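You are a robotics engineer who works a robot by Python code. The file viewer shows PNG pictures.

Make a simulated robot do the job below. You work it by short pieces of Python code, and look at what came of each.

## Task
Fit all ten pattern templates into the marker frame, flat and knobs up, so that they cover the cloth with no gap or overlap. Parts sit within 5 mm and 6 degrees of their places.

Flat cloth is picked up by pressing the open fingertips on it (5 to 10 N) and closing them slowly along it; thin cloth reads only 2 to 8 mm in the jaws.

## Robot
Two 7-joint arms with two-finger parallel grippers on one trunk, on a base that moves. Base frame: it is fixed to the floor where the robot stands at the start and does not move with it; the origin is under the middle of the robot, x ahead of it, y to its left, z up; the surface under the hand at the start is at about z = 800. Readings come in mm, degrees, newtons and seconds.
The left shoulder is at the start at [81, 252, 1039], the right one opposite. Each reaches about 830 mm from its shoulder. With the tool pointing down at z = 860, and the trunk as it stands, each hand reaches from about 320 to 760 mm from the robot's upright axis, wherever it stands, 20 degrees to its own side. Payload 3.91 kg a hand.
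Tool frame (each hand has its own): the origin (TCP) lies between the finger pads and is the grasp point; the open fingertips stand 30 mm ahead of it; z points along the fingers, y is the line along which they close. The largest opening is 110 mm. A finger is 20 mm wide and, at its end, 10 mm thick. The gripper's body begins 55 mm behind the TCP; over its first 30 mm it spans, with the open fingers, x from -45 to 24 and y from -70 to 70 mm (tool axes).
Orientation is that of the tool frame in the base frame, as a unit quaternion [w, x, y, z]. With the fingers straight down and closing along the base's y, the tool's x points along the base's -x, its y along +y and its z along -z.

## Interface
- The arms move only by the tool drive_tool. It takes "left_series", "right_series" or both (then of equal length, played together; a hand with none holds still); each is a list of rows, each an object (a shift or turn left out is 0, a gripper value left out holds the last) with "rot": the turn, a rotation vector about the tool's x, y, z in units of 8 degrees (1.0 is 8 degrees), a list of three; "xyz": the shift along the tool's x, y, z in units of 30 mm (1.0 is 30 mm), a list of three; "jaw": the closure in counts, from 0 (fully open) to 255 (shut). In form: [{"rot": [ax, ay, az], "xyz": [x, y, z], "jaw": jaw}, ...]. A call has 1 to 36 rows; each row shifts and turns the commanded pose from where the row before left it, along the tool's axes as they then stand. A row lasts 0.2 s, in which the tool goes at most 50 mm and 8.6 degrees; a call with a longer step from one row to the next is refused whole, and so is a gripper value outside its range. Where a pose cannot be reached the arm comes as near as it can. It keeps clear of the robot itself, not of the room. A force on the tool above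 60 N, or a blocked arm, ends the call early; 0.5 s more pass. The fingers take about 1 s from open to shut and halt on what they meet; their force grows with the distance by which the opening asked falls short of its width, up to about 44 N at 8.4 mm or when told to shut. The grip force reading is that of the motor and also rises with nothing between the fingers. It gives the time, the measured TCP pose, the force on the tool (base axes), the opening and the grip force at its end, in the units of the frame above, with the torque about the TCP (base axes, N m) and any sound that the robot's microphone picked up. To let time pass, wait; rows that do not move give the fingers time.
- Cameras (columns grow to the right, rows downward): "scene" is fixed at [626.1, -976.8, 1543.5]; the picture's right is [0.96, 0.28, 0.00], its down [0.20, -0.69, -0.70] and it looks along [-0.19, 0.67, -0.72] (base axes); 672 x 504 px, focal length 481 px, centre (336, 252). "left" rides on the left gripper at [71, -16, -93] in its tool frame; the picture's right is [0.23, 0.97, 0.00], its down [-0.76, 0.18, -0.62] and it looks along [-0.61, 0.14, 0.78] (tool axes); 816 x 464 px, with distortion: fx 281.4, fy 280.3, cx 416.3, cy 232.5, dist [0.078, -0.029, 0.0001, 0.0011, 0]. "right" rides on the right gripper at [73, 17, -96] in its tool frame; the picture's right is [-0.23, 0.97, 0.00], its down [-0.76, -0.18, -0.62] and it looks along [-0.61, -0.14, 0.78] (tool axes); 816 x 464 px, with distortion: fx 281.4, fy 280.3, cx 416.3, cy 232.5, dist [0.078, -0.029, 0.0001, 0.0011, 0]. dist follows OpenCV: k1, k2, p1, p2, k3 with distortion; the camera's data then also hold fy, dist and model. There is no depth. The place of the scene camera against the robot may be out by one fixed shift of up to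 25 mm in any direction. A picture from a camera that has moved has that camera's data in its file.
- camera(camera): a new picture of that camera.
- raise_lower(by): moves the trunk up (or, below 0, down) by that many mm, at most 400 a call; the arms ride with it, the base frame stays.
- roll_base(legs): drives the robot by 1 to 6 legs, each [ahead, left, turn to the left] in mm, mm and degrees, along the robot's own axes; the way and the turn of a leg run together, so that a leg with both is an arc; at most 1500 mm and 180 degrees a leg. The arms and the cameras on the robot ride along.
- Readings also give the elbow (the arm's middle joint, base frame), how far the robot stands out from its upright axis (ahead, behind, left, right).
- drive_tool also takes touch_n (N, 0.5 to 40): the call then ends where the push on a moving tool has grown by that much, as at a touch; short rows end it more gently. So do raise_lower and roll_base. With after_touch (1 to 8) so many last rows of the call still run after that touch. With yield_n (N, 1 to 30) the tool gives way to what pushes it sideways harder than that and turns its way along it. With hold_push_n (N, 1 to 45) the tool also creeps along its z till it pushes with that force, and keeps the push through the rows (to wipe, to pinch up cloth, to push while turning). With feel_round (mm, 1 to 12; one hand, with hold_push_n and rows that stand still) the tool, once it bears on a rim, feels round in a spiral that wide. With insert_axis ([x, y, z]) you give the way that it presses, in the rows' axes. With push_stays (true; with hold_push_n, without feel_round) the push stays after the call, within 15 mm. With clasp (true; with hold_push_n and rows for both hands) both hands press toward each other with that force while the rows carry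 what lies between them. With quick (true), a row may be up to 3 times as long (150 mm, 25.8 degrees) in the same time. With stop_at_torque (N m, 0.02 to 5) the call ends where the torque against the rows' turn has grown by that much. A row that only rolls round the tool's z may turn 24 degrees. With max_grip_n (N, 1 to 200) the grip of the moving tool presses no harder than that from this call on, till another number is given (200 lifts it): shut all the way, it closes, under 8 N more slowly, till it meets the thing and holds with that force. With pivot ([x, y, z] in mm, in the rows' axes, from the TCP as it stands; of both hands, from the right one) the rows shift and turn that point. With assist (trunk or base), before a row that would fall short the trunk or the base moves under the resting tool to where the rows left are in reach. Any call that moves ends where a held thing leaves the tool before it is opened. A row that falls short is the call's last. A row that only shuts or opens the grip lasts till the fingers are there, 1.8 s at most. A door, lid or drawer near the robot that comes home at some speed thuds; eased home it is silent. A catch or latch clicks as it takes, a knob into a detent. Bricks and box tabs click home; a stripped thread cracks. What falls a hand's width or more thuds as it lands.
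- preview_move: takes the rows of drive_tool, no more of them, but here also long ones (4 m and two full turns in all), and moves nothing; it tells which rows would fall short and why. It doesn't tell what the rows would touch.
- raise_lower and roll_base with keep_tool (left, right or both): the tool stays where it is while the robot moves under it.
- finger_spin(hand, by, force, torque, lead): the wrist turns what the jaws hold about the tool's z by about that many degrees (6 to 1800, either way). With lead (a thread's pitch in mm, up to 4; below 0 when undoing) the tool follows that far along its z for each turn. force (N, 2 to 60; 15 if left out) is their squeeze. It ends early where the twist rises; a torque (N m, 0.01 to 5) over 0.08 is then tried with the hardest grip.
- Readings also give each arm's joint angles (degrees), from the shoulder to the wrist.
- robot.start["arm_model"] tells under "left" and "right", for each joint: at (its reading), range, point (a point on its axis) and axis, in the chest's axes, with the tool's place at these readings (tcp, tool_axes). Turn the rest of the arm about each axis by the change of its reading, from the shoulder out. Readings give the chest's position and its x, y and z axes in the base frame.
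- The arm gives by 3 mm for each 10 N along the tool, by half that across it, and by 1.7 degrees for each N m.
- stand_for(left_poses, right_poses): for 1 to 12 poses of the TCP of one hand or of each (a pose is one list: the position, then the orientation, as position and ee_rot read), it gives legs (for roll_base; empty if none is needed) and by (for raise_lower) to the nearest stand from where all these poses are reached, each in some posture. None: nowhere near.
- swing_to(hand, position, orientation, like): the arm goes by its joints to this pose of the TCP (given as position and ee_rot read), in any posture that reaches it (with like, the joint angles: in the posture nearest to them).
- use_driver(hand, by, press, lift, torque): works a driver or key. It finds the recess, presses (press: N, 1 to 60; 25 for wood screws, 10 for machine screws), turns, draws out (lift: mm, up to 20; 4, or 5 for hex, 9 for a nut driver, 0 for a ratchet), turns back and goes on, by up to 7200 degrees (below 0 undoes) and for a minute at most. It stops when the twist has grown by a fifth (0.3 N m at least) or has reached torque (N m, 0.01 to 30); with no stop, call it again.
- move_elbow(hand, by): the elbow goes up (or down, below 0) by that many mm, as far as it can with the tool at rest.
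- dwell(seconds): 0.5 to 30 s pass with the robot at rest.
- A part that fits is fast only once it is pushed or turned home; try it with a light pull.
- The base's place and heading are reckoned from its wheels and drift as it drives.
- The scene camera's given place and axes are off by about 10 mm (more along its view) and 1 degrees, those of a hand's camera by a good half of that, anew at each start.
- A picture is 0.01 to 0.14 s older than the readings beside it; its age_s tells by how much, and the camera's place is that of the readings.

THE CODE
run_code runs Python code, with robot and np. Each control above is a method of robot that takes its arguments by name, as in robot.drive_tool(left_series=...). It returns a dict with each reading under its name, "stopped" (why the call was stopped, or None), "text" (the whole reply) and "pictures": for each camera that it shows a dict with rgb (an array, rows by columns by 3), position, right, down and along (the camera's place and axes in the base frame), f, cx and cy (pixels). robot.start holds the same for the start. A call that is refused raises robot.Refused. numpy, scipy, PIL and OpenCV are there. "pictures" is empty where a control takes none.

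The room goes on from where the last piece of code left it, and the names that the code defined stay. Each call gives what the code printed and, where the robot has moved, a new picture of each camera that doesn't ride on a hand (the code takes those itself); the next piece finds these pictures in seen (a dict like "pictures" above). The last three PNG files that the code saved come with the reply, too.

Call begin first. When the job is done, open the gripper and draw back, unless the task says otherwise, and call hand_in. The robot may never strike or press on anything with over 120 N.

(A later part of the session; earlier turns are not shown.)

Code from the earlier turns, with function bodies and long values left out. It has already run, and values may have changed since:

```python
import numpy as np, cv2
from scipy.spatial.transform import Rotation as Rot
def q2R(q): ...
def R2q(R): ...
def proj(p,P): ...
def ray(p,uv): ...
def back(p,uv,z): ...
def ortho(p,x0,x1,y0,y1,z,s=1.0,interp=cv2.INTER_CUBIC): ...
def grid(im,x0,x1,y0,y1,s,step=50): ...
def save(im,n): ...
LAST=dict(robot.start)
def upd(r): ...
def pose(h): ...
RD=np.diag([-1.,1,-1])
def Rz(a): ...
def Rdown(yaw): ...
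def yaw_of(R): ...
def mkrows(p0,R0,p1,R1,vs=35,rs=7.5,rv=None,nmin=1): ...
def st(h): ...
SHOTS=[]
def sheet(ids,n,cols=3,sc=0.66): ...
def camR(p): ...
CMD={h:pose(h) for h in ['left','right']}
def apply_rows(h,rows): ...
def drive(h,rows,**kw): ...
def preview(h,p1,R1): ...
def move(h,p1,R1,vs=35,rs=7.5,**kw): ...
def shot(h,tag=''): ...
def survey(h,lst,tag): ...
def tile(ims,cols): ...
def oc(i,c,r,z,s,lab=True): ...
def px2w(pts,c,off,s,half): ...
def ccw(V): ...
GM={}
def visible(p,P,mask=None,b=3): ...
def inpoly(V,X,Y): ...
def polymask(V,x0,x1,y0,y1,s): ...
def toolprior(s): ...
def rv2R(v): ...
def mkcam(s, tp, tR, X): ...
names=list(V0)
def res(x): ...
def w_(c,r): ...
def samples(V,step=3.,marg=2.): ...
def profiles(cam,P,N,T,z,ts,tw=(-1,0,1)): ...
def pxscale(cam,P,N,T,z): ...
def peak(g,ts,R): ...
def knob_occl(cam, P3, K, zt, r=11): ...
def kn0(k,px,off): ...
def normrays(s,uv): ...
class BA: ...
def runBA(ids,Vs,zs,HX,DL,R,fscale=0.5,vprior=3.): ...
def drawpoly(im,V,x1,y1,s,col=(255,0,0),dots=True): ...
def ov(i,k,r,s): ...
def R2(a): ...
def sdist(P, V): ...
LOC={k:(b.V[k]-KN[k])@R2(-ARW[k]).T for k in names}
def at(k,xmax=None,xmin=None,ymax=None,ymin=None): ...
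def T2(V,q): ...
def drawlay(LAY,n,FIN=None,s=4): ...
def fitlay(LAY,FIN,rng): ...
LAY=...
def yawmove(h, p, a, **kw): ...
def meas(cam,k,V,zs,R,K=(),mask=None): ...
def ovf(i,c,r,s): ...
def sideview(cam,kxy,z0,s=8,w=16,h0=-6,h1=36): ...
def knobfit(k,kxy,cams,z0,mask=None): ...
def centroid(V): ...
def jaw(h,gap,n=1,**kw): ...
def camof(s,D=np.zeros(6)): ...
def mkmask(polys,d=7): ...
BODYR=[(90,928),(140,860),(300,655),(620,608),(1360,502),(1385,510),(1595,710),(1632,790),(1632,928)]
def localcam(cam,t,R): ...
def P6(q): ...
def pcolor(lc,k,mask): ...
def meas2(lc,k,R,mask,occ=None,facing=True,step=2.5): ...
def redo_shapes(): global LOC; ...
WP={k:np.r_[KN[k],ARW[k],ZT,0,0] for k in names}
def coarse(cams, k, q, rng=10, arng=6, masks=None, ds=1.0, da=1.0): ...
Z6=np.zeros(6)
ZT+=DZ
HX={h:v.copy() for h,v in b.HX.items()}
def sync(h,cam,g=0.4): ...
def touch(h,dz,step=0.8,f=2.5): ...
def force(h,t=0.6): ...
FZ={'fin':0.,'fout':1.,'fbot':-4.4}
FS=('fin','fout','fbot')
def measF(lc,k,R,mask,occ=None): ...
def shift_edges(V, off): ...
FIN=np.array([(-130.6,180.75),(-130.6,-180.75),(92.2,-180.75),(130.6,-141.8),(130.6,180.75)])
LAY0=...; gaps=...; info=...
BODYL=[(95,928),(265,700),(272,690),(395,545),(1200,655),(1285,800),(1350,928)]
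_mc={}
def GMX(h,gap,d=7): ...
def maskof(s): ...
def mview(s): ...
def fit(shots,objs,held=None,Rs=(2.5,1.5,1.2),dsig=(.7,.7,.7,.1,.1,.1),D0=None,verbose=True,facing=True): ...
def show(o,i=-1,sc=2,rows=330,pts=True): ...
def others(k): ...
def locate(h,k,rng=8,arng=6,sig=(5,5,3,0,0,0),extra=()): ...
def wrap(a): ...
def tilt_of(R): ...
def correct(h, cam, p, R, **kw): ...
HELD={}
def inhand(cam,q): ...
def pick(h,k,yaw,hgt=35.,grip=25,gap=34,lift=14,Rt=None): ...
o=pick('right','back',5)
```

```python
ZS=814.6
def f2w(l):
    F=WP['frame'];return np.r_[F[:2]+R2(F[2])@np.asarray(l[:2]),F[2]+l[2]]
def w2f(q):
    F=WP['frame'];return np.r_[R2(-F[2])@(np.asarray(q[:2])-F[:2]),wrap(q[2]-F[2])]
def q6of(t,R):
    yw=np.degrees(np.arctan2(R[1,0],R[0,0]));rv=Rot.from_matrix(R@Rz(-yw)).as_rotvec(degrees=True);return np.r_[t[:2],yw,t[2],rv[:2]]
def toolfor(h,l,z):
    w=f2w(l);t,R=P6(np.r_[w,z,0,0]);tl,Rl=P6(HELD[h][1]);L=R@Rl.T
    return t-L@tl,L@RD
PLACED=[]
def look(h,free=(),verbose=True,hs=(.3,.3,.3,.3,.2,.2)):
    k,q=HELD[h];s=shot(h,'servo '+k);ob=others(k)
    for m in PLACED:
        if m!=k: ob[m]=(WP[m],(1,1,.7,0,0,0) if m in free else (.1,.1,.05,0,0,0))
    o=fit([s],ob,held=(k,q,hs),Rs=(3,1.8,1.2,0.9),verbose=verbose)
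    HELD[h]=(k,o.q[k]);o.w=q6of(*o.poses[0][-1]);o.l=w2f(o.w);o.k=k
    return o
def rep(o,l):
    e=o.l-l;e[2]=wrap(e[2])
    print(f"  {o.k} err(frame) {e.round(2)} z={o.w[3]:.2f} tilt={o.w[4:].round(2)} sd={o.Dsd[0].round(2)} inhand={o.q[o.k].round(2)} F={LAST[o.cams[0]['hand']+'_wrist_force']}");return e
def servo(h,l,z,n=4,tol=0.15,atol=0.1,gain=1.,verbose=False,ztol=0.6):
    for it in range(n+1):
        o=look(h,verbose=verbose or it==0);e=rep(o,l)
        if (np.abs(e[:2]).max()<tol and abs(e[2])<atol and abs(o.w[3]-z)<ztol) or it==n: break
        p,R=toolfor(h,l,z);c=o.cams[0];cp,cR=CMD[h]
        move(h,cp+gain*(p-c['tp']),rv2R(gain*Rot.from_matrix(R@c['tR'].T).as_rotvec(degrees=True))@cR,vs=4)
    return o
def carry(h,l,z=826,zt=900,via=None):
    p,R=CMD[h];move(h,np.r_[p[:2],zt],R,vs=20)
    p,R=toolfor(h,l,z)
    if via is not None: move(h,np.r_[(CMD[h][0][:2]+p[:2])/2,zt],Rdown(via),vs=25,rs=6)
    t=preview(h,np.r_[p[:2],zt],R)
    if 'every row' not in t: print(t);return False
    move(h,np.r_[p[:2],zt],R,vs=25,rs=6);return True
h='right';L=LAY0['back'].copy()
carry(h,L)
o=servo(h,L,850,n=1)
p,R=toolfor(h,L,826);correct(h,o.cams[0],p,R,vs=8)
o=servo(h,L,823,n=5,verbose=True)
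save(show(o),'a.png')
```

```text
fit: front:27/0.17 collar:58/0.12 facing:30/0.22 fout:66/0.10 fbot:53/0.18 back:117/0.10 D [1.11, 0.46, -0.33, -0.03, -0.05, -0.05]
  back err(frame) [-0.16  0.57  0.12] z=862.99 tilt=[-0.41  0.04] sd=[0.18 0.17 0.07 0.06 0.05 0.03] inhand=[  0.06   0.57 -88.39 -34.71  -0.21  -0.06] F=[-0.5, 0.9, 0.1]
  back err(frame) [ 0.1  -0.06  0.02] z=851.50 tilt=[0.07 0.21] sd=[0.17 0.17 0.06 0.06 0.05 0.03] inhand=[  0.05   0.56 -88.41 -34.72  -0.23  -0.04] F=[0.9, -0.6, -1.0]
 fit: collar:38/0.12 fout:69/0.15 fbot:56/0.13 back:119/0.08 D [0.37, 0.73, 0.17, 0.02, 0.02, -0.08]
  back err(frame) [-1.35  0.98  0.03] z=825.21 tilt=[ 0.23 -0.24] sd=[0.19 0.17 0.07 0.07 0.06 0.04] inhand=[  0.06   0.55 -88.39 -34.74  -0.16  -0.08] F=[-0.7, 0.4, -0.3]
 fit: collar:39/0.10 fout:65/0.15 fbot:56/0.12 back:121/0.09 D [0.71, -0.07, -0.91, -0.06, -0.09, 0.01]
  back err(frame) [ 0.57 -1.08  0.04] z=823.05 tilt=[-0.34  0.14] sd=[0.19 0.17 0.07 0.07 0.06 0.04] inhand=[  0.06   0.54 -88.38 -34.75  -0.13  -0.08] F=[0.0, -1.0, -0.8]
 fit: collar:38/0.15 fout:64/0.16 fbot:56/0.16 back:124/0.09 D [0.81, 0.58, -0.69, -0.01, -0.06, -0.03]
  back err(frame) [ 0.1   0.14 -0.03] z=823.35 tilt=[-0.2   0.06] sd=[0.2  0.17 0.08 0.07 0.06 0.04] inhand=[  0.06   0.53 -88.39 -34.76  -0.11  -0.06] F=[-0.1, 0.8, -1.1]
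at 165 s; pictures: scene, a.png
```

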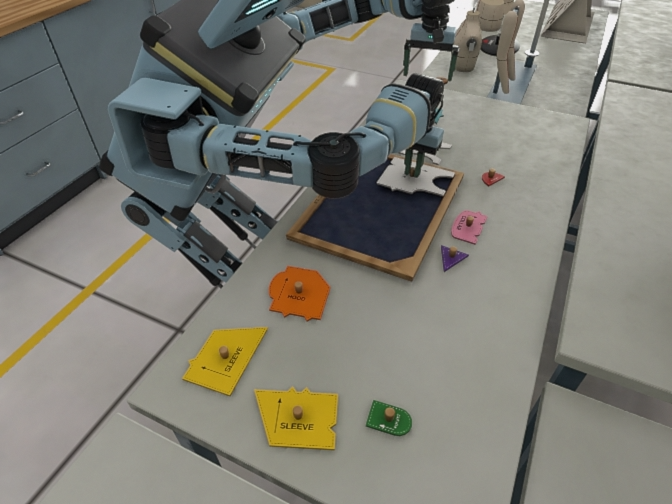

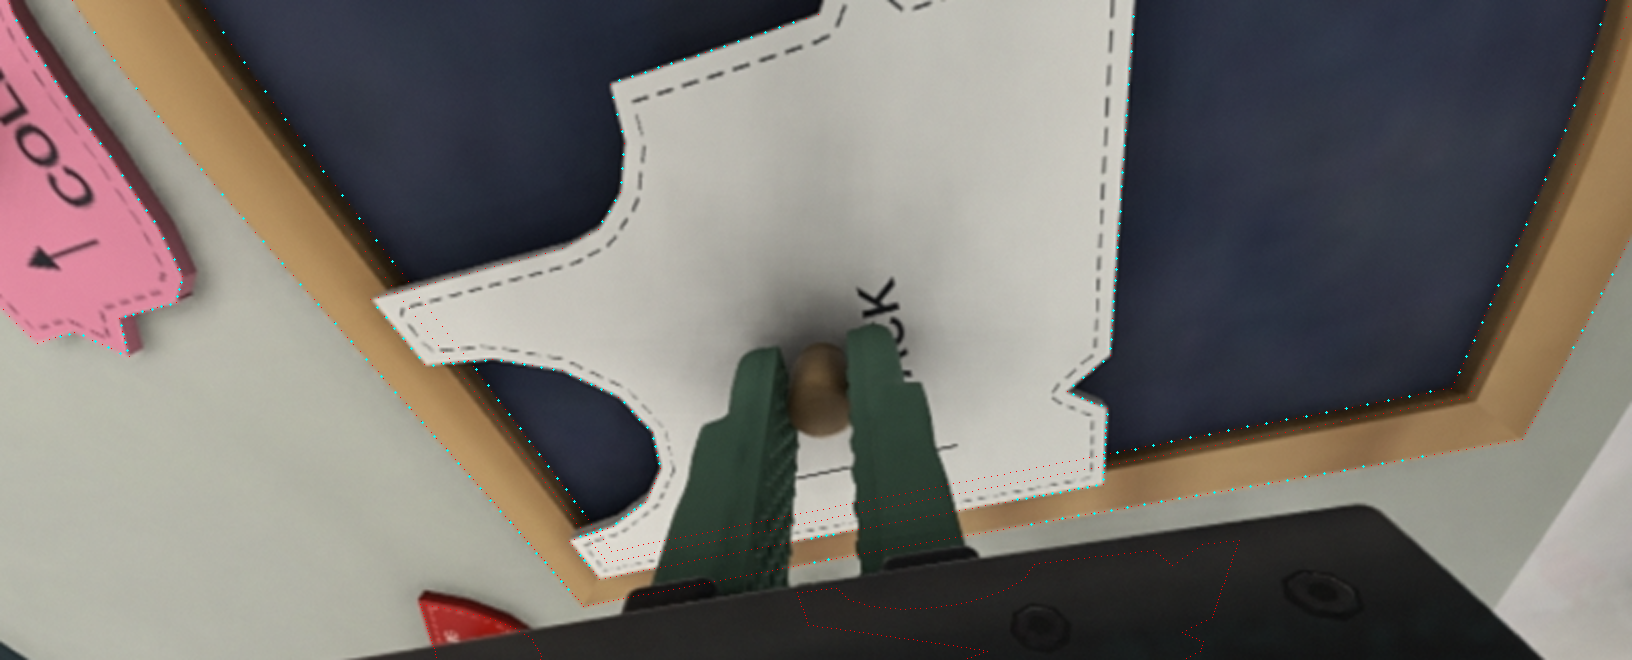

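```python
def tp_true(o): c=o.cams[0];return np.r_[c['tp'],Rot.from_matrix(c['tR']@CMD[h][1].T).as_rotvec(degrees=True)]
prev=tp_true(o);pl=o.l.copy()
for d in [(0,0,0),(0,0,0),(0,0,2),(0,0,2),(0,0,2),(0,0,-2),(0,0,-2),(0,0,-2),(.4,0,0),(.4,0,0),(-.4,0,0),(-.4,0,0),(0,.4,0),(0,.4,0),(0,-.4,0),(0,-.4,0)]:
    move(h,CMD[h][0]+d,CMD[h][1]);o=look(h,verbose=False);t=tp_true(o)
    print(d,'d_tcp',(t-prev).round(2),'piece err',(o.l-L).round(2),round(o.w[3],2),'q',LAST['right_joint angles'],LAST['chest position']);prev=t
```

```text
(0, 0, 0) d_tcp [ 0.04  0.16  0.32  0.01  0.   -0.01] piece err [ 0.11  0.31 -0.03] 823.69 q [120.8, 2.6, -83.1, 74.8, 85.5, -96.0, -6.9] [64.1, -0.3, 1045.5]
(0, 0, 0) d_tcp [-0.   -0.    0.   -0.   -0.    0.01] piece err [ 0.12  0.3  -0.02] 823.68 q [120.8, 2.6, -83.1, 74.8, 85.5, -96.0, -6.9] [64.1, -0.3, 1045.5]
(0, 0, 2) d_tcp [-0.08 -0.1   0.91  0.05 -0.05  0.  ] piece err [ 0.07  0.22 -0.01] 824.6 q [120.9, 2.6, -83.0, 74.8, 85.5, -96.1, -7.0] [64.1, -0.3, 1045.5]
(0, 0, 2) d_tcp [0.21 0.03 2.25 0.01 0.03 0.01] piece err [ 0.26  0.28 -0.  ] 826.85 q [121.1, 2.6, -82.9, 74.8, 85.6, -96.3, -7.0] [64.0, -0.3, 1045.5]
(0, 0, 2) d_tcp [ 0.17 -0.06  1.56  0.01 -0.    0.01] piece err [0.43 0.25 0.01] 828.41 q [121.3, 2.5, -82.7, 74.7, 85.7, -96.4, -7.0] [64.0, -0.3, 1045.5]
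(0, 0, -2) d_tcp [ 0.09  0.14 -1.07 -0.05  0.01 -0.03] piece err [ 0.49  0.38 -0.01] 827.35 q [121.1, 2.5, -82.8, 74.7, 85.6, -96.3, -7.0] [64.1, -0.3, 1045.5]
(0, 0, -2) d_tcp [ 0.13 -0.01 -2.09  0.02  0.02  0.03] piece err [0.61 0.4  0.02] 825.24 q [120.9, 2.5, -82.9, 74.7, 85.4, -96.2, -7.1] [64.1, -0.3, 1045.5]
(0, 0, -2) d_tcp [ 0.15 -0.8  -2.13 -0.03 -0.04 -0.03] piece err [ 0.91 -0.37 -0.01] 823.11 q [120.7, 2.7, -83.0, 74.8, 85.3, -96.0, -7.1] [64.1, -0.4, 1045.5]
(0.4, 0, 0) d_tcp [-0.02  0.01 -0.15 -0.01 -0.01 -0.01] piece err [ 0.9  -0.37 -0.01] 822.95 q [120.7, 2.7, -83.0, 74.8, 85.3, -96.0, -7.1] [64.1, -0.3, 1045.5]
(0.4, 0, 0) d_tcp [ 0.02  0.03  0.06  0.    0.   -0.  ] piece err [ 0.91 -0.33 -0.02] 823.02 q [120.7, 2.7, -83.0, 74.8, 85.3, -96.0, -7.1] [64.1, -0.3, 1045.5]
(-0.4, 0, 0) d_tcp [ 0.    0.02  0.04  0.   -0.   -0.  ] piece err [ 0.92 -0.31 -0.02] 823.06 q [120.7, 2.7, -83.0, 74.8, 85.3, -96.0, -7.1] [64.1, -0.3, 1045.5]
(-0.4, 0, 0) d_tcp [ 0.   -0.    0.01  0.   -0.    0.  ] piece err [ 0.91 -0.31 -0.01] 823.07 q [120.7, 2.7, -83.0, 74.8, 85.3, -96.0, -7.1] [64.1, -0.3, 1045.5]
(0, 0.4, 0) d_tcp [ 0.03  0.01  0.   -0.    0.01  0.  ] piece err [ 0.94 -0.31 -0.01] 823.06 q [120.7, 2.7, -83.0, 74.8, 85.3, -96.0, -7.1] [64.1, -0.3, 1045.5]
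(0, 0.4, 0) d_tcp [-0.2   1.31  0.25  0.01  0.03  0.01] piece err [ 0.5   0.96 -0.  ] 823.33 q [120.7, 2.4, -83.0, 74.6, 85.2, -96.0, -7.1] [64.1, -0.3, 1045.5]
(0, -0.4, 0) d_tcp [-0.05  0.08 -0.39  0.   -0.    0.  ] piece err [0.44 1.02 0.  ] 822.93 q [120.7, 2.4, -83.0, 74.6, 85.2, -96.0, -7.0] [64.1, -0.3, 1045.5]
(0, -0.4, 0) d_tcp [ 0.15 -0.85  0.63 -0.02 -0.   -0.01] piece err [ 0.73  0.21 -0.  ] 823.57 q [120.7, 2.6, -82.9, 74.7, 85.3, -96.1, -7.1] [64.1, -0.3, 1045.5]
at 172 s; pictures: scene
```

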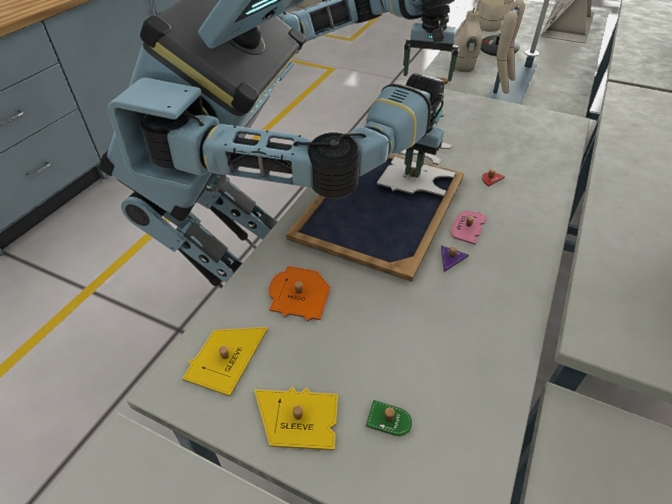

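```python
def fmove(h,dx=0,dy=0,dz=0,da=0,**kw):
    p,R=CMD[h];d=R2(WP['frame'][2])@np.array([dx,dy]);return move(h,p+[d[0],d[1],dz],Rz(da)@R,**kw)
def Ff(h,t=0.6):
    F,T=force(h,t);return np.r_[R2(-WP['frame'][2])@F[:2],F[2]].round(1),np.r_[R2(-WP['frame'][2])@T[:2],T[2]].round(2)
e=o.l-L
fmove(h,-e[0]-0.8,-e[1]-0.8,-2,vs=1.5)
o=look(h);rep(o,L);print(Ff(h))
r=touch(h,o.w[3]-ZS+1.5,0.6,2.0);print(r['stopped'])
o=look(h);rep(o,L);print(Ff(h))
save(show(o),'a.png')
```

```text
fit: collar:36/0.16 fout:61/0.15 fbot:56/0.12 back:128/0.08 D [0.0, 0.17, -0.29, -0.03, -0.02, -0.03]
  back err(frame) [ 0.03 -0.21  0.01] z=821.19 tilt=[-0.16  0.08] sd=[0.2  0.17 0.07 0.07 0.06 0.04] inhand=[  0.06   0.54 -88.37 -34.77  -0.11  -0.07] F=[0.1, -0.1, -1.5]
(array([-0.8, -0. , -0.3]), array([-0.03,  0.04, -0.01]))
stopped in row 14 (right hand): the force on the tool changed by as much as was asked; the commanded pose now lies on the row's line, as far along as the tool got
 fit: collar:29/0.14 fout:34/0.13 fbot:55/0.11 back:116/0.10 D [0.66, 0.28, -0.37, 0.01, -0.02, -0.08]
  back err(frame) [ 0.13 -1.31  0.07] z=814.38 tilt=[-0.03 -0.03] sd=[0.21 0.18 0.08 0.07 0.06 0.05] inhand=[  0.12   0.51 -88.32 -34.76  -0.13  -0.23] F=[0.5, -0.3, 0.0]
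(array([-0.7, -0.2, -1.2]), array([ 0.01, -0.03,  0.  ]))
at 178 s; pictures: scene, a.png
```

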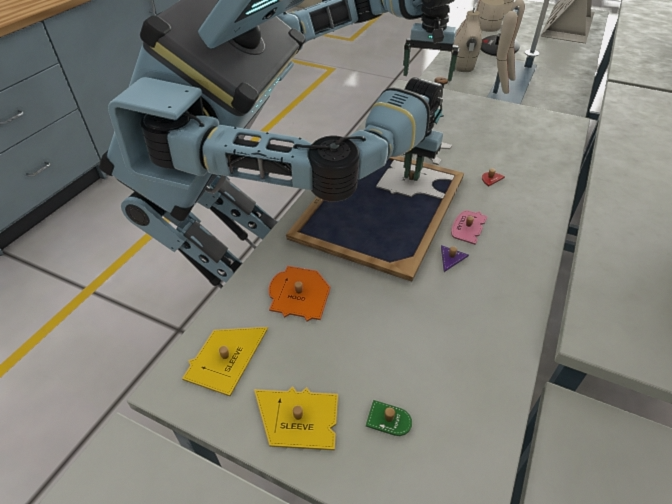

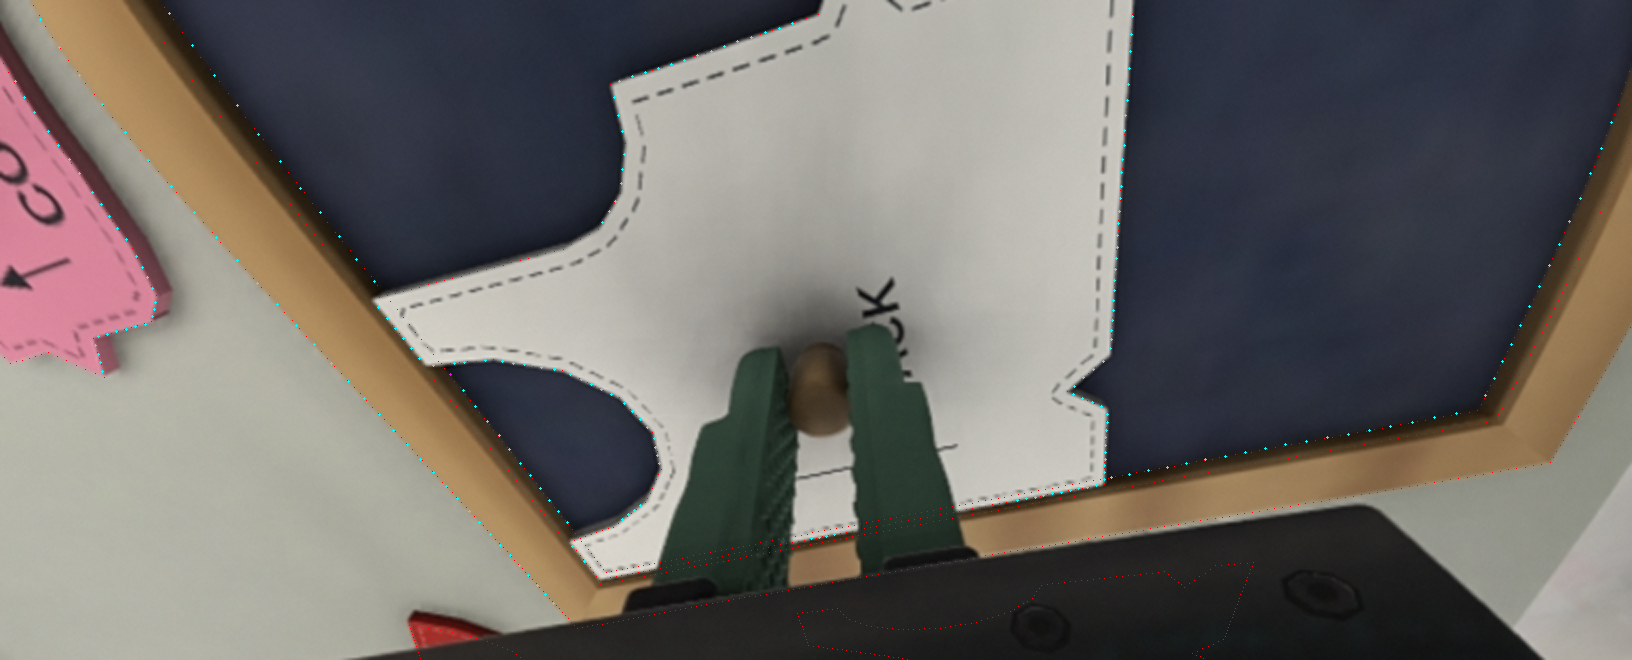

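```python
F0=Ff(h,1.5)[0];print(F0)
for d in [(0,.7),(0,.7),(0,.7),(0,.7),(.6,0),(.6,0),(.6,0)]:
    fmove(h,*d);F=Ff(h,1.0);o=look(h,verbose=False);print(d,F);rep(o,L)
    if np.abs(F[0][:2]).max()>5: break
save(show(o),'a.png')
```

```text
[ 0.4 -0.6  0. ]
(0, 0.7) (array([-1.2,  0.5,  0. ]), array([ 0.  , -0.02,  0.03]))
  back err(frame) [-0.29 -0.14  0.04] z=814.38 tilt=[ 0.02 -0.06] sd=[0.21 0.18 0.08 0.08 0.07 0.05] inhand=[  0.12   0.5  -88.33 -34.78  -0.17  -0.3 ] F=[-1.1, 0.7, 0.0]
(0, 0.7) (array([-0.3,  0. ,  0. ]), array([ 0.05, -0.08, -0.03]))
  back err(frame) [-0.62  0.61  0.03] z=814.41 tilt=[ 0.13 -0.09] sd=[0.21 0.18 0.08 0.08 0.07 0.05] inhand=[  0.12   0.51 -88.34 -34.76  -0.19  -0.35] F=[-0.3, 0.1, 0.0]
(0, 0.7) (array([-0.7, -1.4,  0.1]), array([ 0.02, -0.01, -0.06]))
  back err(frame) [ 0.16  0.69 -0.02] z=814.39 tilt=[ 0.1  -0.08] sd=[0.21 0.18 0.09 0.08 0.07 0.05] inhand=[  0.14   0.52 -88.32 -34.77  -0.2   -0.39] F=[-0.9, -1.3, 0.1]
(0, 0.7) (array([ 0.8, -2. ,  1.1]), array([-0.02, -0.02, -0.06]))
  back err(frame) [ 0.07  0.71 -0.02] z=814.45 tilt=[ 0.1  -0.12] sd=[0.21 0.18 0.08 0.08 0.07 0.05] inhand=[  0.14   0.51 -88.32 -34.76  -0.19  -0.41] F=[0.5, -2.1, 1.1]
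(0.6, 0) (array([-1.1, -4. , -0.5]), array([-0.16, -0.04, -0.03]))
  back err(frame) [ 0.35  0.72 -0.04] z=814.48 tilt=[ 0.17 -0.07] sd=[0.21 0.18 0.08 0.08 0.07 0.05] inhand=[  0.11   0.51 -88.33 -34.78  -0.23  -0.35] F=[-1.8, -3.8, -0.5]
(0.6, 0) (array([-1.1, -4.2,  0.2]), array([-0.14, -0.  , -0.05]))
  back err(frame) [ 0.63  0.79 -0.05] z=814.51 tilt=[ 0.15 -0.08] sd=[0.2  0.17 0.08 0.08 0.06 0.04] inhand=[  0.11   0.52 -88.33 -34.74  -0.29  -0.34] F=[-1.8, -4.0, 0.2]
(0.6, 0) (array([-1.7, -3.4,  0.6]), array([-0.15, -0.02,  0.  ]))
  back err(frame) [ 0.61  0.8  -0.07] z=814.53 tilt=[ 0.13 -0.15] sd=[0.2  0.17 0.08 0.08 0.06 0.04] inhand=[  0.1    0.53 -88.34 -34.72  -0.36  -0.33] F=[-2.3, -3.1, 0.6]
at 189 s; pictures: scene, a.png
```

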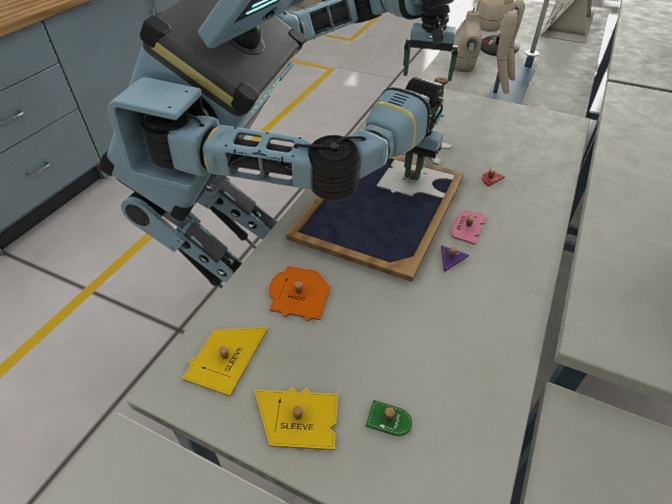

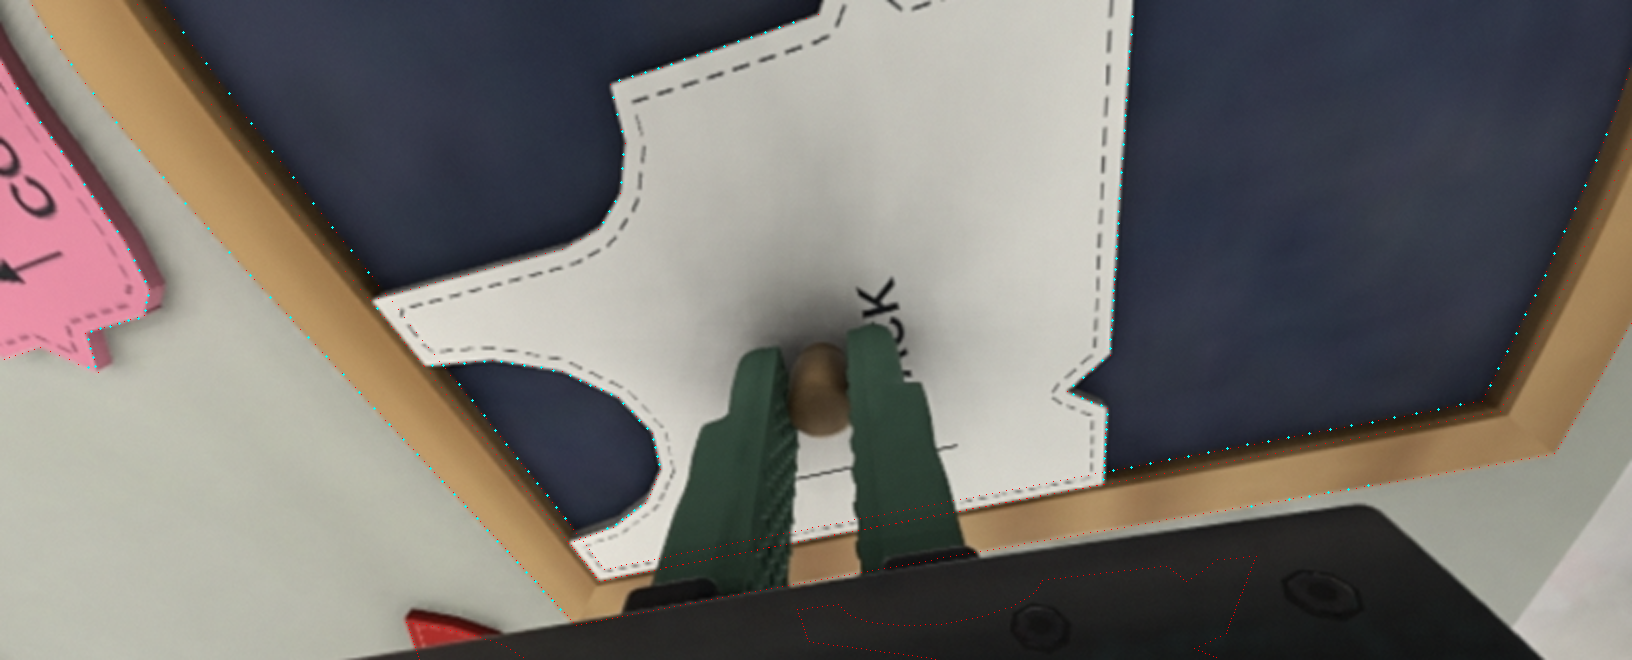

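```python
def release(h,gap=26,up=45):
    k=HELD[h][0];o=look(h,verbose=False);WP[k]=np.r_[o.w[:3],ZS if o.w[3]>809 else ZT,0,0];l0=o.l.copy()
    drive(h,[{'jaw':255*(1-g/110)} for g in (13,15,17,19,22,gap,gap)])
    del HELD[h]
    if WP[k][3]>809 and k not in PLACED: PLACED.append(k)
    s=shot(h,'released '+k);ob=others(k);ob[k]=(WP[k],(1,1,1,1,.5,.5));o=fit([s],ob,Rs=(3,1.8,1.2,.9))
    print('released',k,'moved by',(w2f(o.q[k])-l0).round(2),'z,tilt',o.q[k][3:].round(2),'gap',LAST[h+'_finger_gap'])
    WP[k][:3]=o.q[k][:3]
    move(h,CMD[h][0]-CMD[h][1][:,2]*up,CMD[h][1],vs=10)
    return o
def update(h,shots=None,sig=(.6,.6,.4,0,0,0),ks=None):
    shots=shots or [shot(h,'upd')];ob=others(None)
    ks=PLACED if ks is None else ks
    for m in ks: ob[m]=(WP[m],sig)
    o=fit(shots,ob,Rs=(2.5,1.5,1.0,.8))
    for m in ks:
        d=w2f(o.q[m])-w2f(WP[m]);WP[m][:3]=o.q[m][:3];e=w2f(WP[m])-LAY0[m];e[2]=wrap(e[2])
        print(f'  {m}: off nominal {e.round(2)} change {d.round(2)} sd {o.sd[m][:3].round(2)}',('z,tilt',o.q[m][3:].round(2)) if sig[3] else '')
    sync(h,o.cams[-1]);return o
fmove(h,-.4,-.5);print(Ff(h))
o=release(h)
jaw(h,110);s1=shot(h);move(h,CMD[h][0]+[0,-30,30],Rdown(140));s2=shot(h);move(h,CMD[h][0]+[-20,30,0],Rdown(10));s3=shot(h)
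o=update(h,[s1,s2,s3])
save(np.vstack([show(o,1),show(o,2)]),'a.png')
```

```text
(array([-3.5, -1.3, -0.5]), array([-0.14, -0.03, -0.03]))
 fit: collar:29/0.12 fout:38/0.17 fbot:52/0.14 back:103/0.07 D [0.48, 0.6, -0.98, -0.0, -0.03, -0.04]
released back moved by [ 0.11 -0.07  0.05] z,tilt [814.41   0.06  -0.13] gap 26.1
 fit: back:383/0.11 front:214/0.13 collar:77/0.12 fout:247/0.11 fbot:130/0.22 facing:39/0.09 gusset:14/0.14 D [0.94, -0.39, -0.07, 0.04, -0.04, -0.11]
  back: off nominal [ 0.72  0.76 -0.03] change [ 0.03  0.02 -0.  ] sd [0.09 0.08 0.05]
at 200 s; pictures: scene, a.png
```

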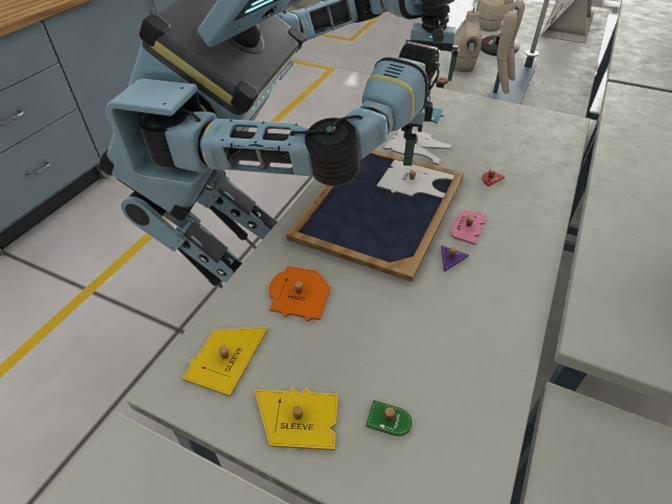

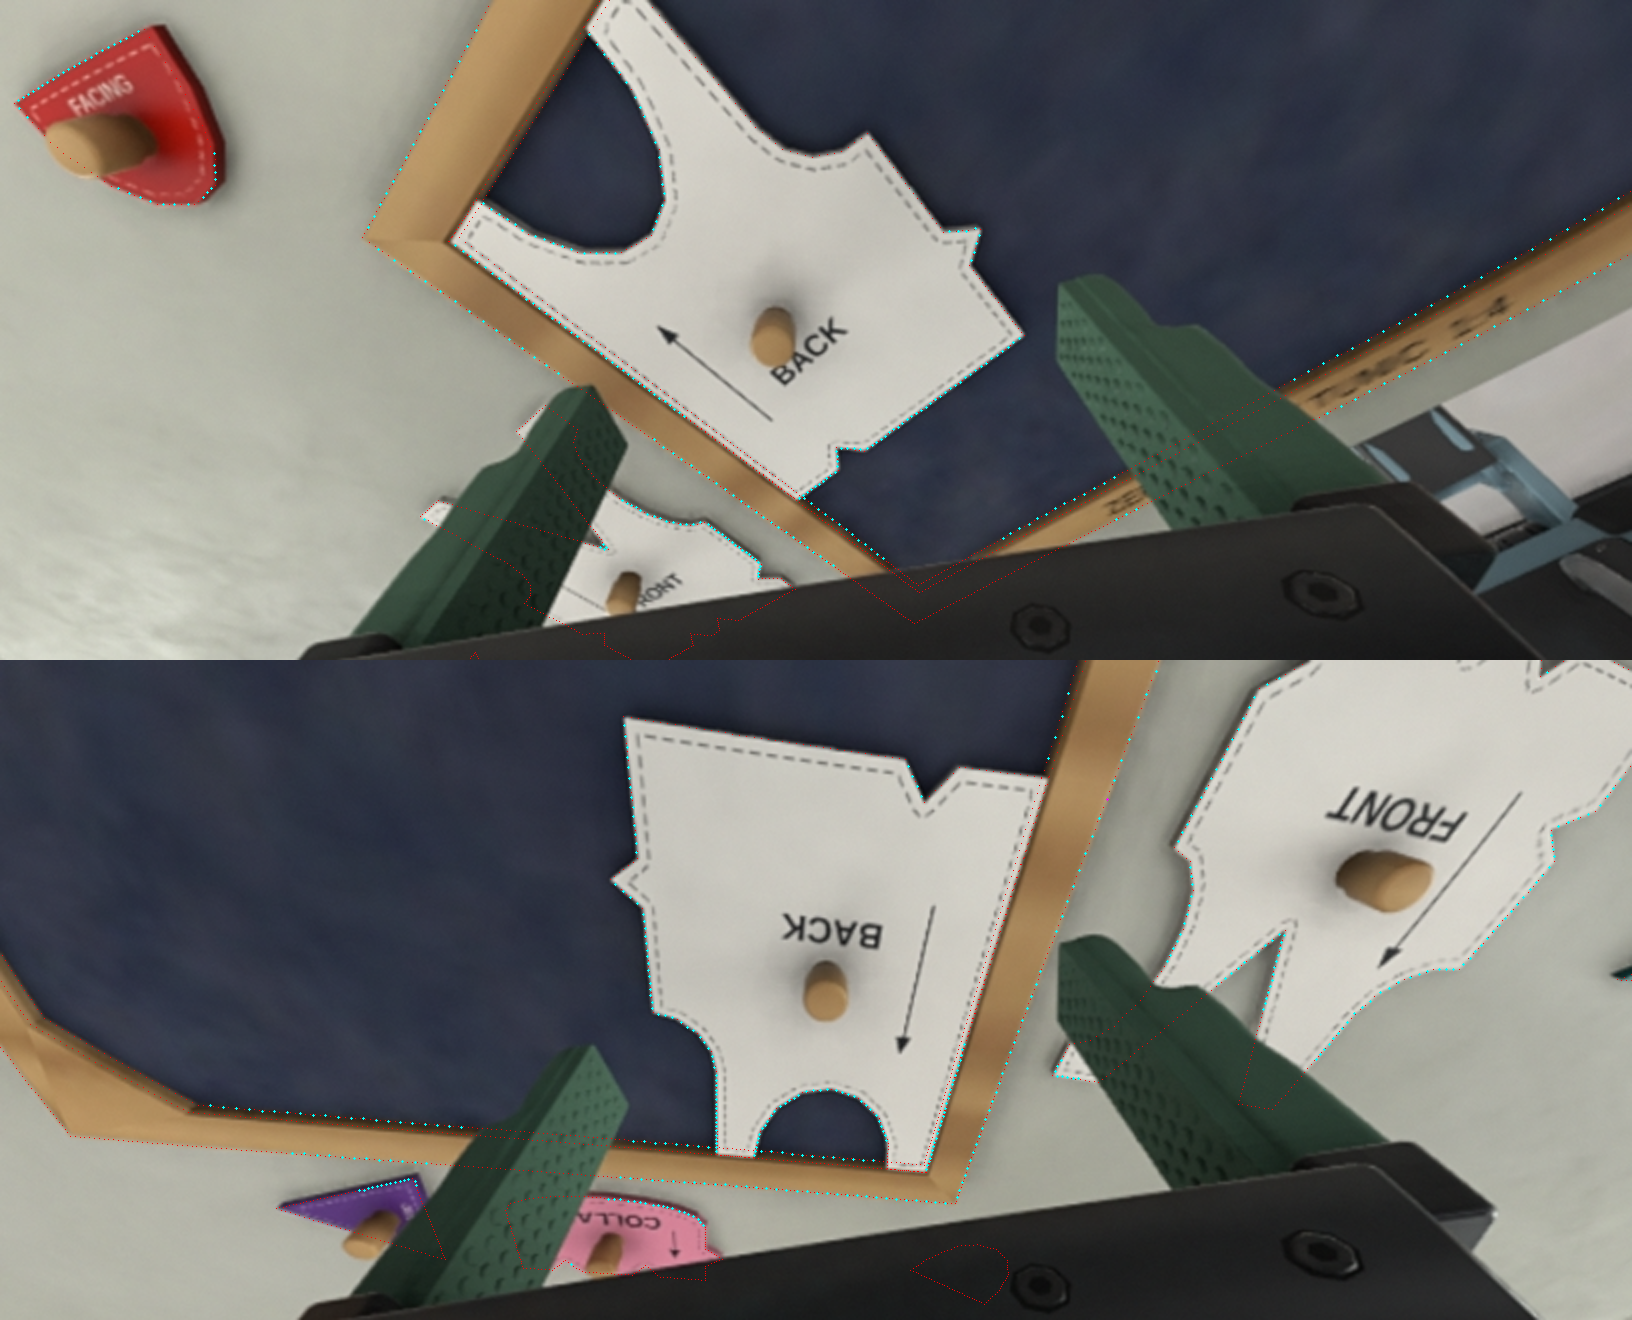

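```python
ZS=814.45;WP['back'][3]=ZS
def pick(h,k,yaw,hgt=35.,grip=25,gap=34,lift=14,Rt=None):
    Rt=Rdown(yaw) if Rt is None else Rt
    def tgt(up): return np.r_[WP[k][:2],WP[k][3]+13]-Rt[:,2]*(hgt-13+up)
    if abs(LAST[h+'_finger_gap']-gap)>3: jaw(h,gap)
    move(h,tgt(30),Rt,vs=25)
    q_=WP[k].copy();o=locate(h,k,5,3)
    if np.linalg.norm(q_[:2]-WP[k][:2])>3.5: raise Exception('piece moved')
    correct(h,o.cams[-1],tgt(0),Rt,vs=8,touch_n=6)
    if LAST['stopped']: raise Exception('blocked '+st(h))
    for it in range(3):
        s=shot(h,'pregrasp '+k);ob=others(k);ob[k]=(WP[k],(1,1,.5,0,0,0));o=fit([s],ob,Rs=(3,1.8,1.2));c=o.cams[0];WP[k]=o.q[k]
        e=tgt(0)-c['tp'];ang=np.degrees(Rot.from_matrix(Rt@c['tR'].T).magnitude());print('pregrasp err',e.round(2),'ang',round(ang,2))
        if it==2 or (np.abs(e).max()<1.3 and ang<.35): break
        correct(h,c,tgt(0),Rt)
    q0=inhand(c,WP[k])
    drive(h,[{'jaw':255*(1-g/110)} for g in np.linspace(gap,18,4)]+[{'jaw':255}],max_grip_n=grip);print(st(h))
    move(h,CMD[h][0]+[0,0,lift],CMD[h][1],vs=5)
    s=shot(h,'held '+k);q0[1]=0.3
    o=fit([s],others(k),held=(k,q0,(2,2,3,2,1,1)),Rs=(3,2,1.2,1.0));HELD[h]=(k,o.q[k])
    if k in PLACED: PLACED.remove(k)
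    WP[k]=np.r_[2000,2000,0,ZT,0,0]
    print('in hand',o.q[k].round(2),'sd',o.sd[k].round(2),'expected',q0.round(2));print(st(h));sync(h,o.cams[0])
    return o
def go(h,p,R,vs=30,rs=7):
    t=preview(h,p,R)
    if 'every row' not in t: raise Exception(t)
    r=move(h,p,R,vs=vs,rs=rs)
    if r['stopped']: raise Exception(r['stopped'])
    return r
def approach(h,k,yaw,z=915,via=()):
    for v in via: go(h,v[:3],Rdown(v[3]))
    go(h,np.r_[WP[k][:2],z],Rdown(yaw));return locate(h,k,10,6)
def carry(h,l,z=826,zt=900,via=()):
    p,R=CMD[h];move(h,np.r_[p[:2],zt],R,vs=20)
    for v in via: go(h,np.r_[v[:2],zt],Rdown(v[2]),25,6)
    p,R=toolfor(h,l,z);go(h,np.r_[p[:2],zt],R,25,6)
o1=approach(h,'sl1',-94,via=[(450,-280,915,-40)])
o=pick(h,'sl1',-94)
save(np.vstack([show(o1),show(o)]),'a.png')
```

```text
fit: sl2:102/0.14 sl1:148/0.18 D [0.19, 0.11, -0.64, -0.03, -0.07, 0.07]
sl1 was [303.1, -562.32, 176.1, 804.51, 0.0, 0.0] now [303.54, -561.99, 175.86, 804.51, 0.0, 0.0] score 6732
 fit: sl2:93/0.14 sl1:94/0.09 D [0.04, 0.16, -0.5, 0.01, 0.03, -0.02]
sl1 was [303.54, -561.99, 175.86, 804.51, 0.0, 0.0] now [303.63, -562.64, 176.12, 804.51, 0.0, 0.0] score 4165
 fit: sl2:61/0.11 sl1:91/0.13 D [-0.14, -0.19, -0.52, -0.0, 0.03, -0.02]
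pregrasp err [ 0.42 -0.28 -1.38] ang 0.26
 fit: sl2:59/0.11 sl1:89/0.12 D [-0.48, -0.38, -0.19, -0.01, -0.0, -0.06]
pregrasp err [-0.71  0.46  0.92] ang 0.4
 fit: sl2:58/0.12 sl1:90/0.11 D [-0.48, -0.49, -0.49, -0.01, 0.01, -0.05]
pregrasp err [0.32 0.1  1.02] ang 0.48
right p=[ 304.6 -563.1  839.2] yaw=-94.13 tilt=0.36 F=[0.2, 0.6, -0.2] T=[0.01, 0.01, -0.01] gap=14.8 gf=22.0 q=[120, 110, -88, 118, 91, -88, 102] stop=None
 fit: sl2:71/0.11 sl1:95/0.10 D [0.56, -0.44, 0.13, -0.0, -0.04, -0.05]
in hand [ -0.79   0.54 -89.73 -33.95   0.56  -0.11] sd [0.12 0.22 0.09 0.35 0.89 0.26] expected [  0.11   0.3  -89.93 -33.98   0.26  -0.39]
right p=[ 302.  -562.1  852.7] yaw=-94.13 tilt=0.36 F=[0.8, 0.1, -0.7] T=[0.0, -0.04, -0.03] gap=14.8 gf=22.1 q=[120, 110, -85, 118, 92, -90, 102] stop=None
at 215 s; pictures: scene, a.png
```

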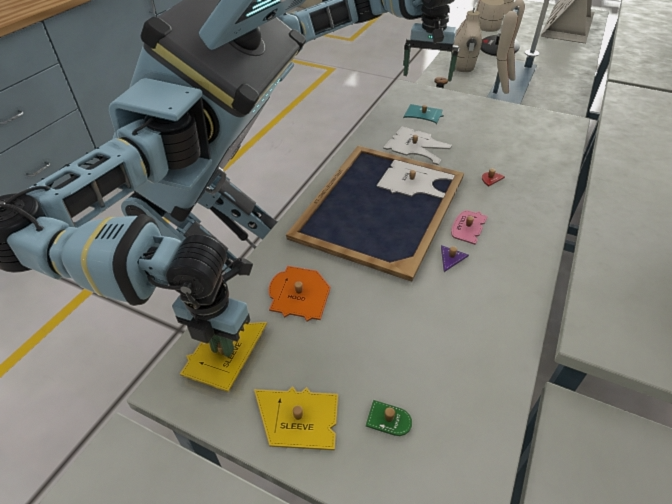

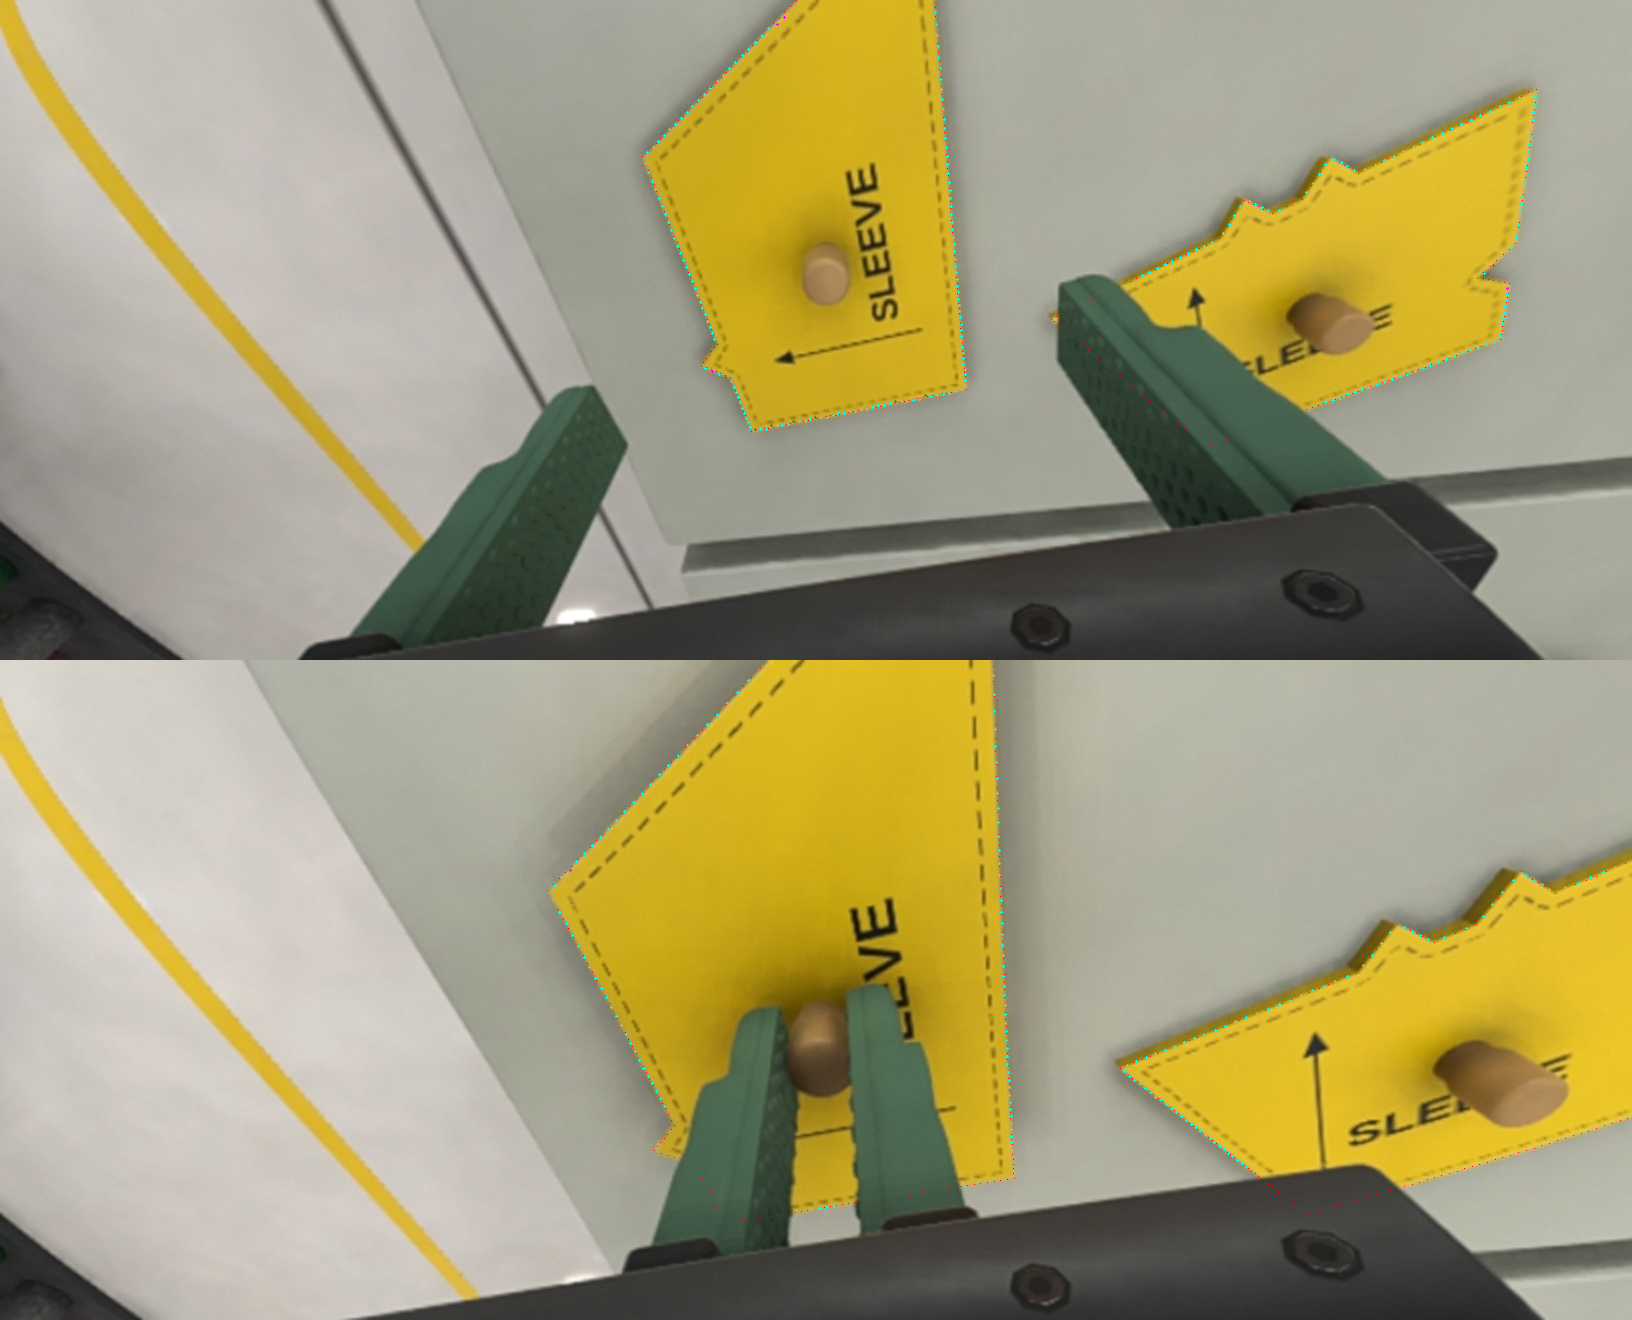

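```python
_mc={}
def GMX(h,gap,d=5):
    key=(h,round(gap),d)
    if key in _mc: return _mc[key]
    s=[x for x in SHOTS if x['hand']==h][0];cam=mkcam(s,np.zeros(3),np.eye(3),HX[h])
    m=mkmask([[(90,928),(140,860),(300,668),(620,616),(1360,504),(1385,510),(1595,710),(1632,790),(1632,928)] if h=='right' else BODYL],1)
    for sg in(1,-1):
        for (x0,x1,y0,y1,z0,z1) in[(-10.2,10.2,0,10.2,0,30.3),(-10.5,10.5,0,14.5,-45,6),(-12,12,2,15.5 if gap<50 else 21,-56,-42)]:
            P=np.array([[x,sg*(gap/2+y),z] for x in(x0,x1) for y in(y0,y1) for z in np.linspace(z0,z1,5)])
            uv=proj(cam,P);uv=uv[uv[:,0]>-5000]
            if len(uv)>2: cv2.fillConvexPoly(m,cv2.convexHull(uv.round().astype(np.int32)),1)
    _mc[key]=cv2.dilate(m,np.ones((d,d),np.uint8));return _mc[key]
s=SHOTS[-1];save(cv2.resize(mview(s),None,fx=2,fy=2),'b.png')
o=fit([s],others('sl1'),held=('sl1',np.array([0.11,0.55,-89.93,-33.98,-0.1,-0.39]),(1,.25,1,.5,.15,.3)),Rs=(3,2,1.2,1.0));print(o.q['sl1'].round(2),o.sd['sl1'].round(2))
HELD[h]=('sl1',o.q['sl1'])
def look(h,free=(),verbose=True,hs=(.2,.15,.2,.15,.06,.15)):
    k,q=HELD[h];s=shot(h,'servo '+k);ob=others(k)
    for m in PLACED:
        if m!=k: ob[m]=(WP[m],(1,1,.7,0,0,0) if m in free else (.1,.1,.05,0,0,0))
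    o=fit([s],ob,held=(k,q,hs),Rs=(3,1.8,1.2,0.9),verbose=verbose)
    HELD[h]=(k,o.q[k]);o.w=q6of(*o.poses[0][-1]);o.l=w2f(o.w);o.k=k
    return o
WALL=np.array([(-130.5,180.5),(-130.5,-180.5),(92.0,-180.5),(130.5,-142.0),(130.5,180.5)])
def dense(k,l): return T2(np.vstack([samples(LOC[k],2,1)[1],LOC[k]]),np.asarray(l))
def clear(k,l):
    P=dense(k,l);V=T2(LOC[k],np.asarray(l));out={'wall':round(float(-sdist(P,WALL).max()),2)}
    for m in PLACED:
        if m==k: continue
        lm=w2f(WP[m]);d=min(sdist(P,T2(LOC[m],lm)).min(),sdist(dense(m,lm),V).min())
        if d<6: out[m]=round(float(d),2)
    return out
L=LAY0['sl1']+[-0.4,0.3,0];print(clear('sl1',L))
carry(h,L,via=[(400,-400,-40),(450,-200,20)])
o=look(h);rep(o,L)
p,R=toolfor(h,L,828);correct(h,o.cams[0],p,R,vs=8)
o=servo(h,L,822,n=3,tol=.4,atol=.15,ztol=1)
print(clear('sl1',o.l));save(show(o),'a.png')
```

```text
fit: sl2:72/0.11 sl1:111/0.13 D [0.55, -0.43, 0.14, -0.0, -0.04, -0.05]
[ -0.86   0.67 -89.78 -34.15  -0.07  -0.26] [0.07 0.06 0.08 0.12 0.14 0.16]
{'wall': 0.41, 'back': 1.11}
 fit: back:125/0.11 front:23/0.14 fout:70/0.09 fbot:21/0.09 sl1:108/0.11 D [0.42, -0.0, -0.21, -0.06, 0.04, 0.06]
  sl1 err(frame) [-0.    0.69  0.32] z=866.56 tilt=[-0.19 -0.2 ] sd=[0.18 0.25 0.19 0.06 0.06 0.06] inhand=[ -0.7    0.7  -89.69 -34.23  -0.07  -0.29] F=[-0.2, 0.5, -0.4]
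 fit: back:62/0.12 fout:41/0.13 sl1:97/0.09 D [0.93, -0.16, 0.39, 0.01, 0.0, -0.01]
  sl1 err(frame) [-0.13  0.17 -0.21] z=827.60 tilt=[ 0.37 -0.06] sd=[0.15 0.22 0.15 0.08 0.07 0.06] inhand=[ -0.74   0.73 -89.61 -34.19  -0.07  -0.34] F=[-0.3, 1.9, -0.4]
  sl1 err(frame) [0.62 0.55 0.26] z=821.86 tilt=[-0.26  0.35] sd=[0.15 0.21 0.15 0.08 0.07 0.06] inhand=[ -0.75   0.76 -89.67 -34.23  -0.06  -0.38] F=[-0.2, -0.1, 0.0]
  sl1 err(frame) [-0.49  0.05 -0.24] z=822.48 tilt=[-0.01 -0.19] sd=[0.14 0.21 0.15 0.08 0.07 0.07] inhand=[ -0.72   0.66 -89.68 -34.23  -0.07  -0.39] F=[-0.6, 0.0, 0.5]
  sl1 err(frame) [-0.11 -0.78  0.13] z=821.64 tilt=[-0.01 -0.15] sd=[0.16 0.22 0.17 0.08 0.08 0.07] inhand=[ -0.72   0.67 -89.71 -34.18  -0.07  -0.39] F=[0.5, -0.3, -0.2]
{'wall': 0.14, 'back': 0.7}
at 227 s; pictures: scene, b.png, a.png
```

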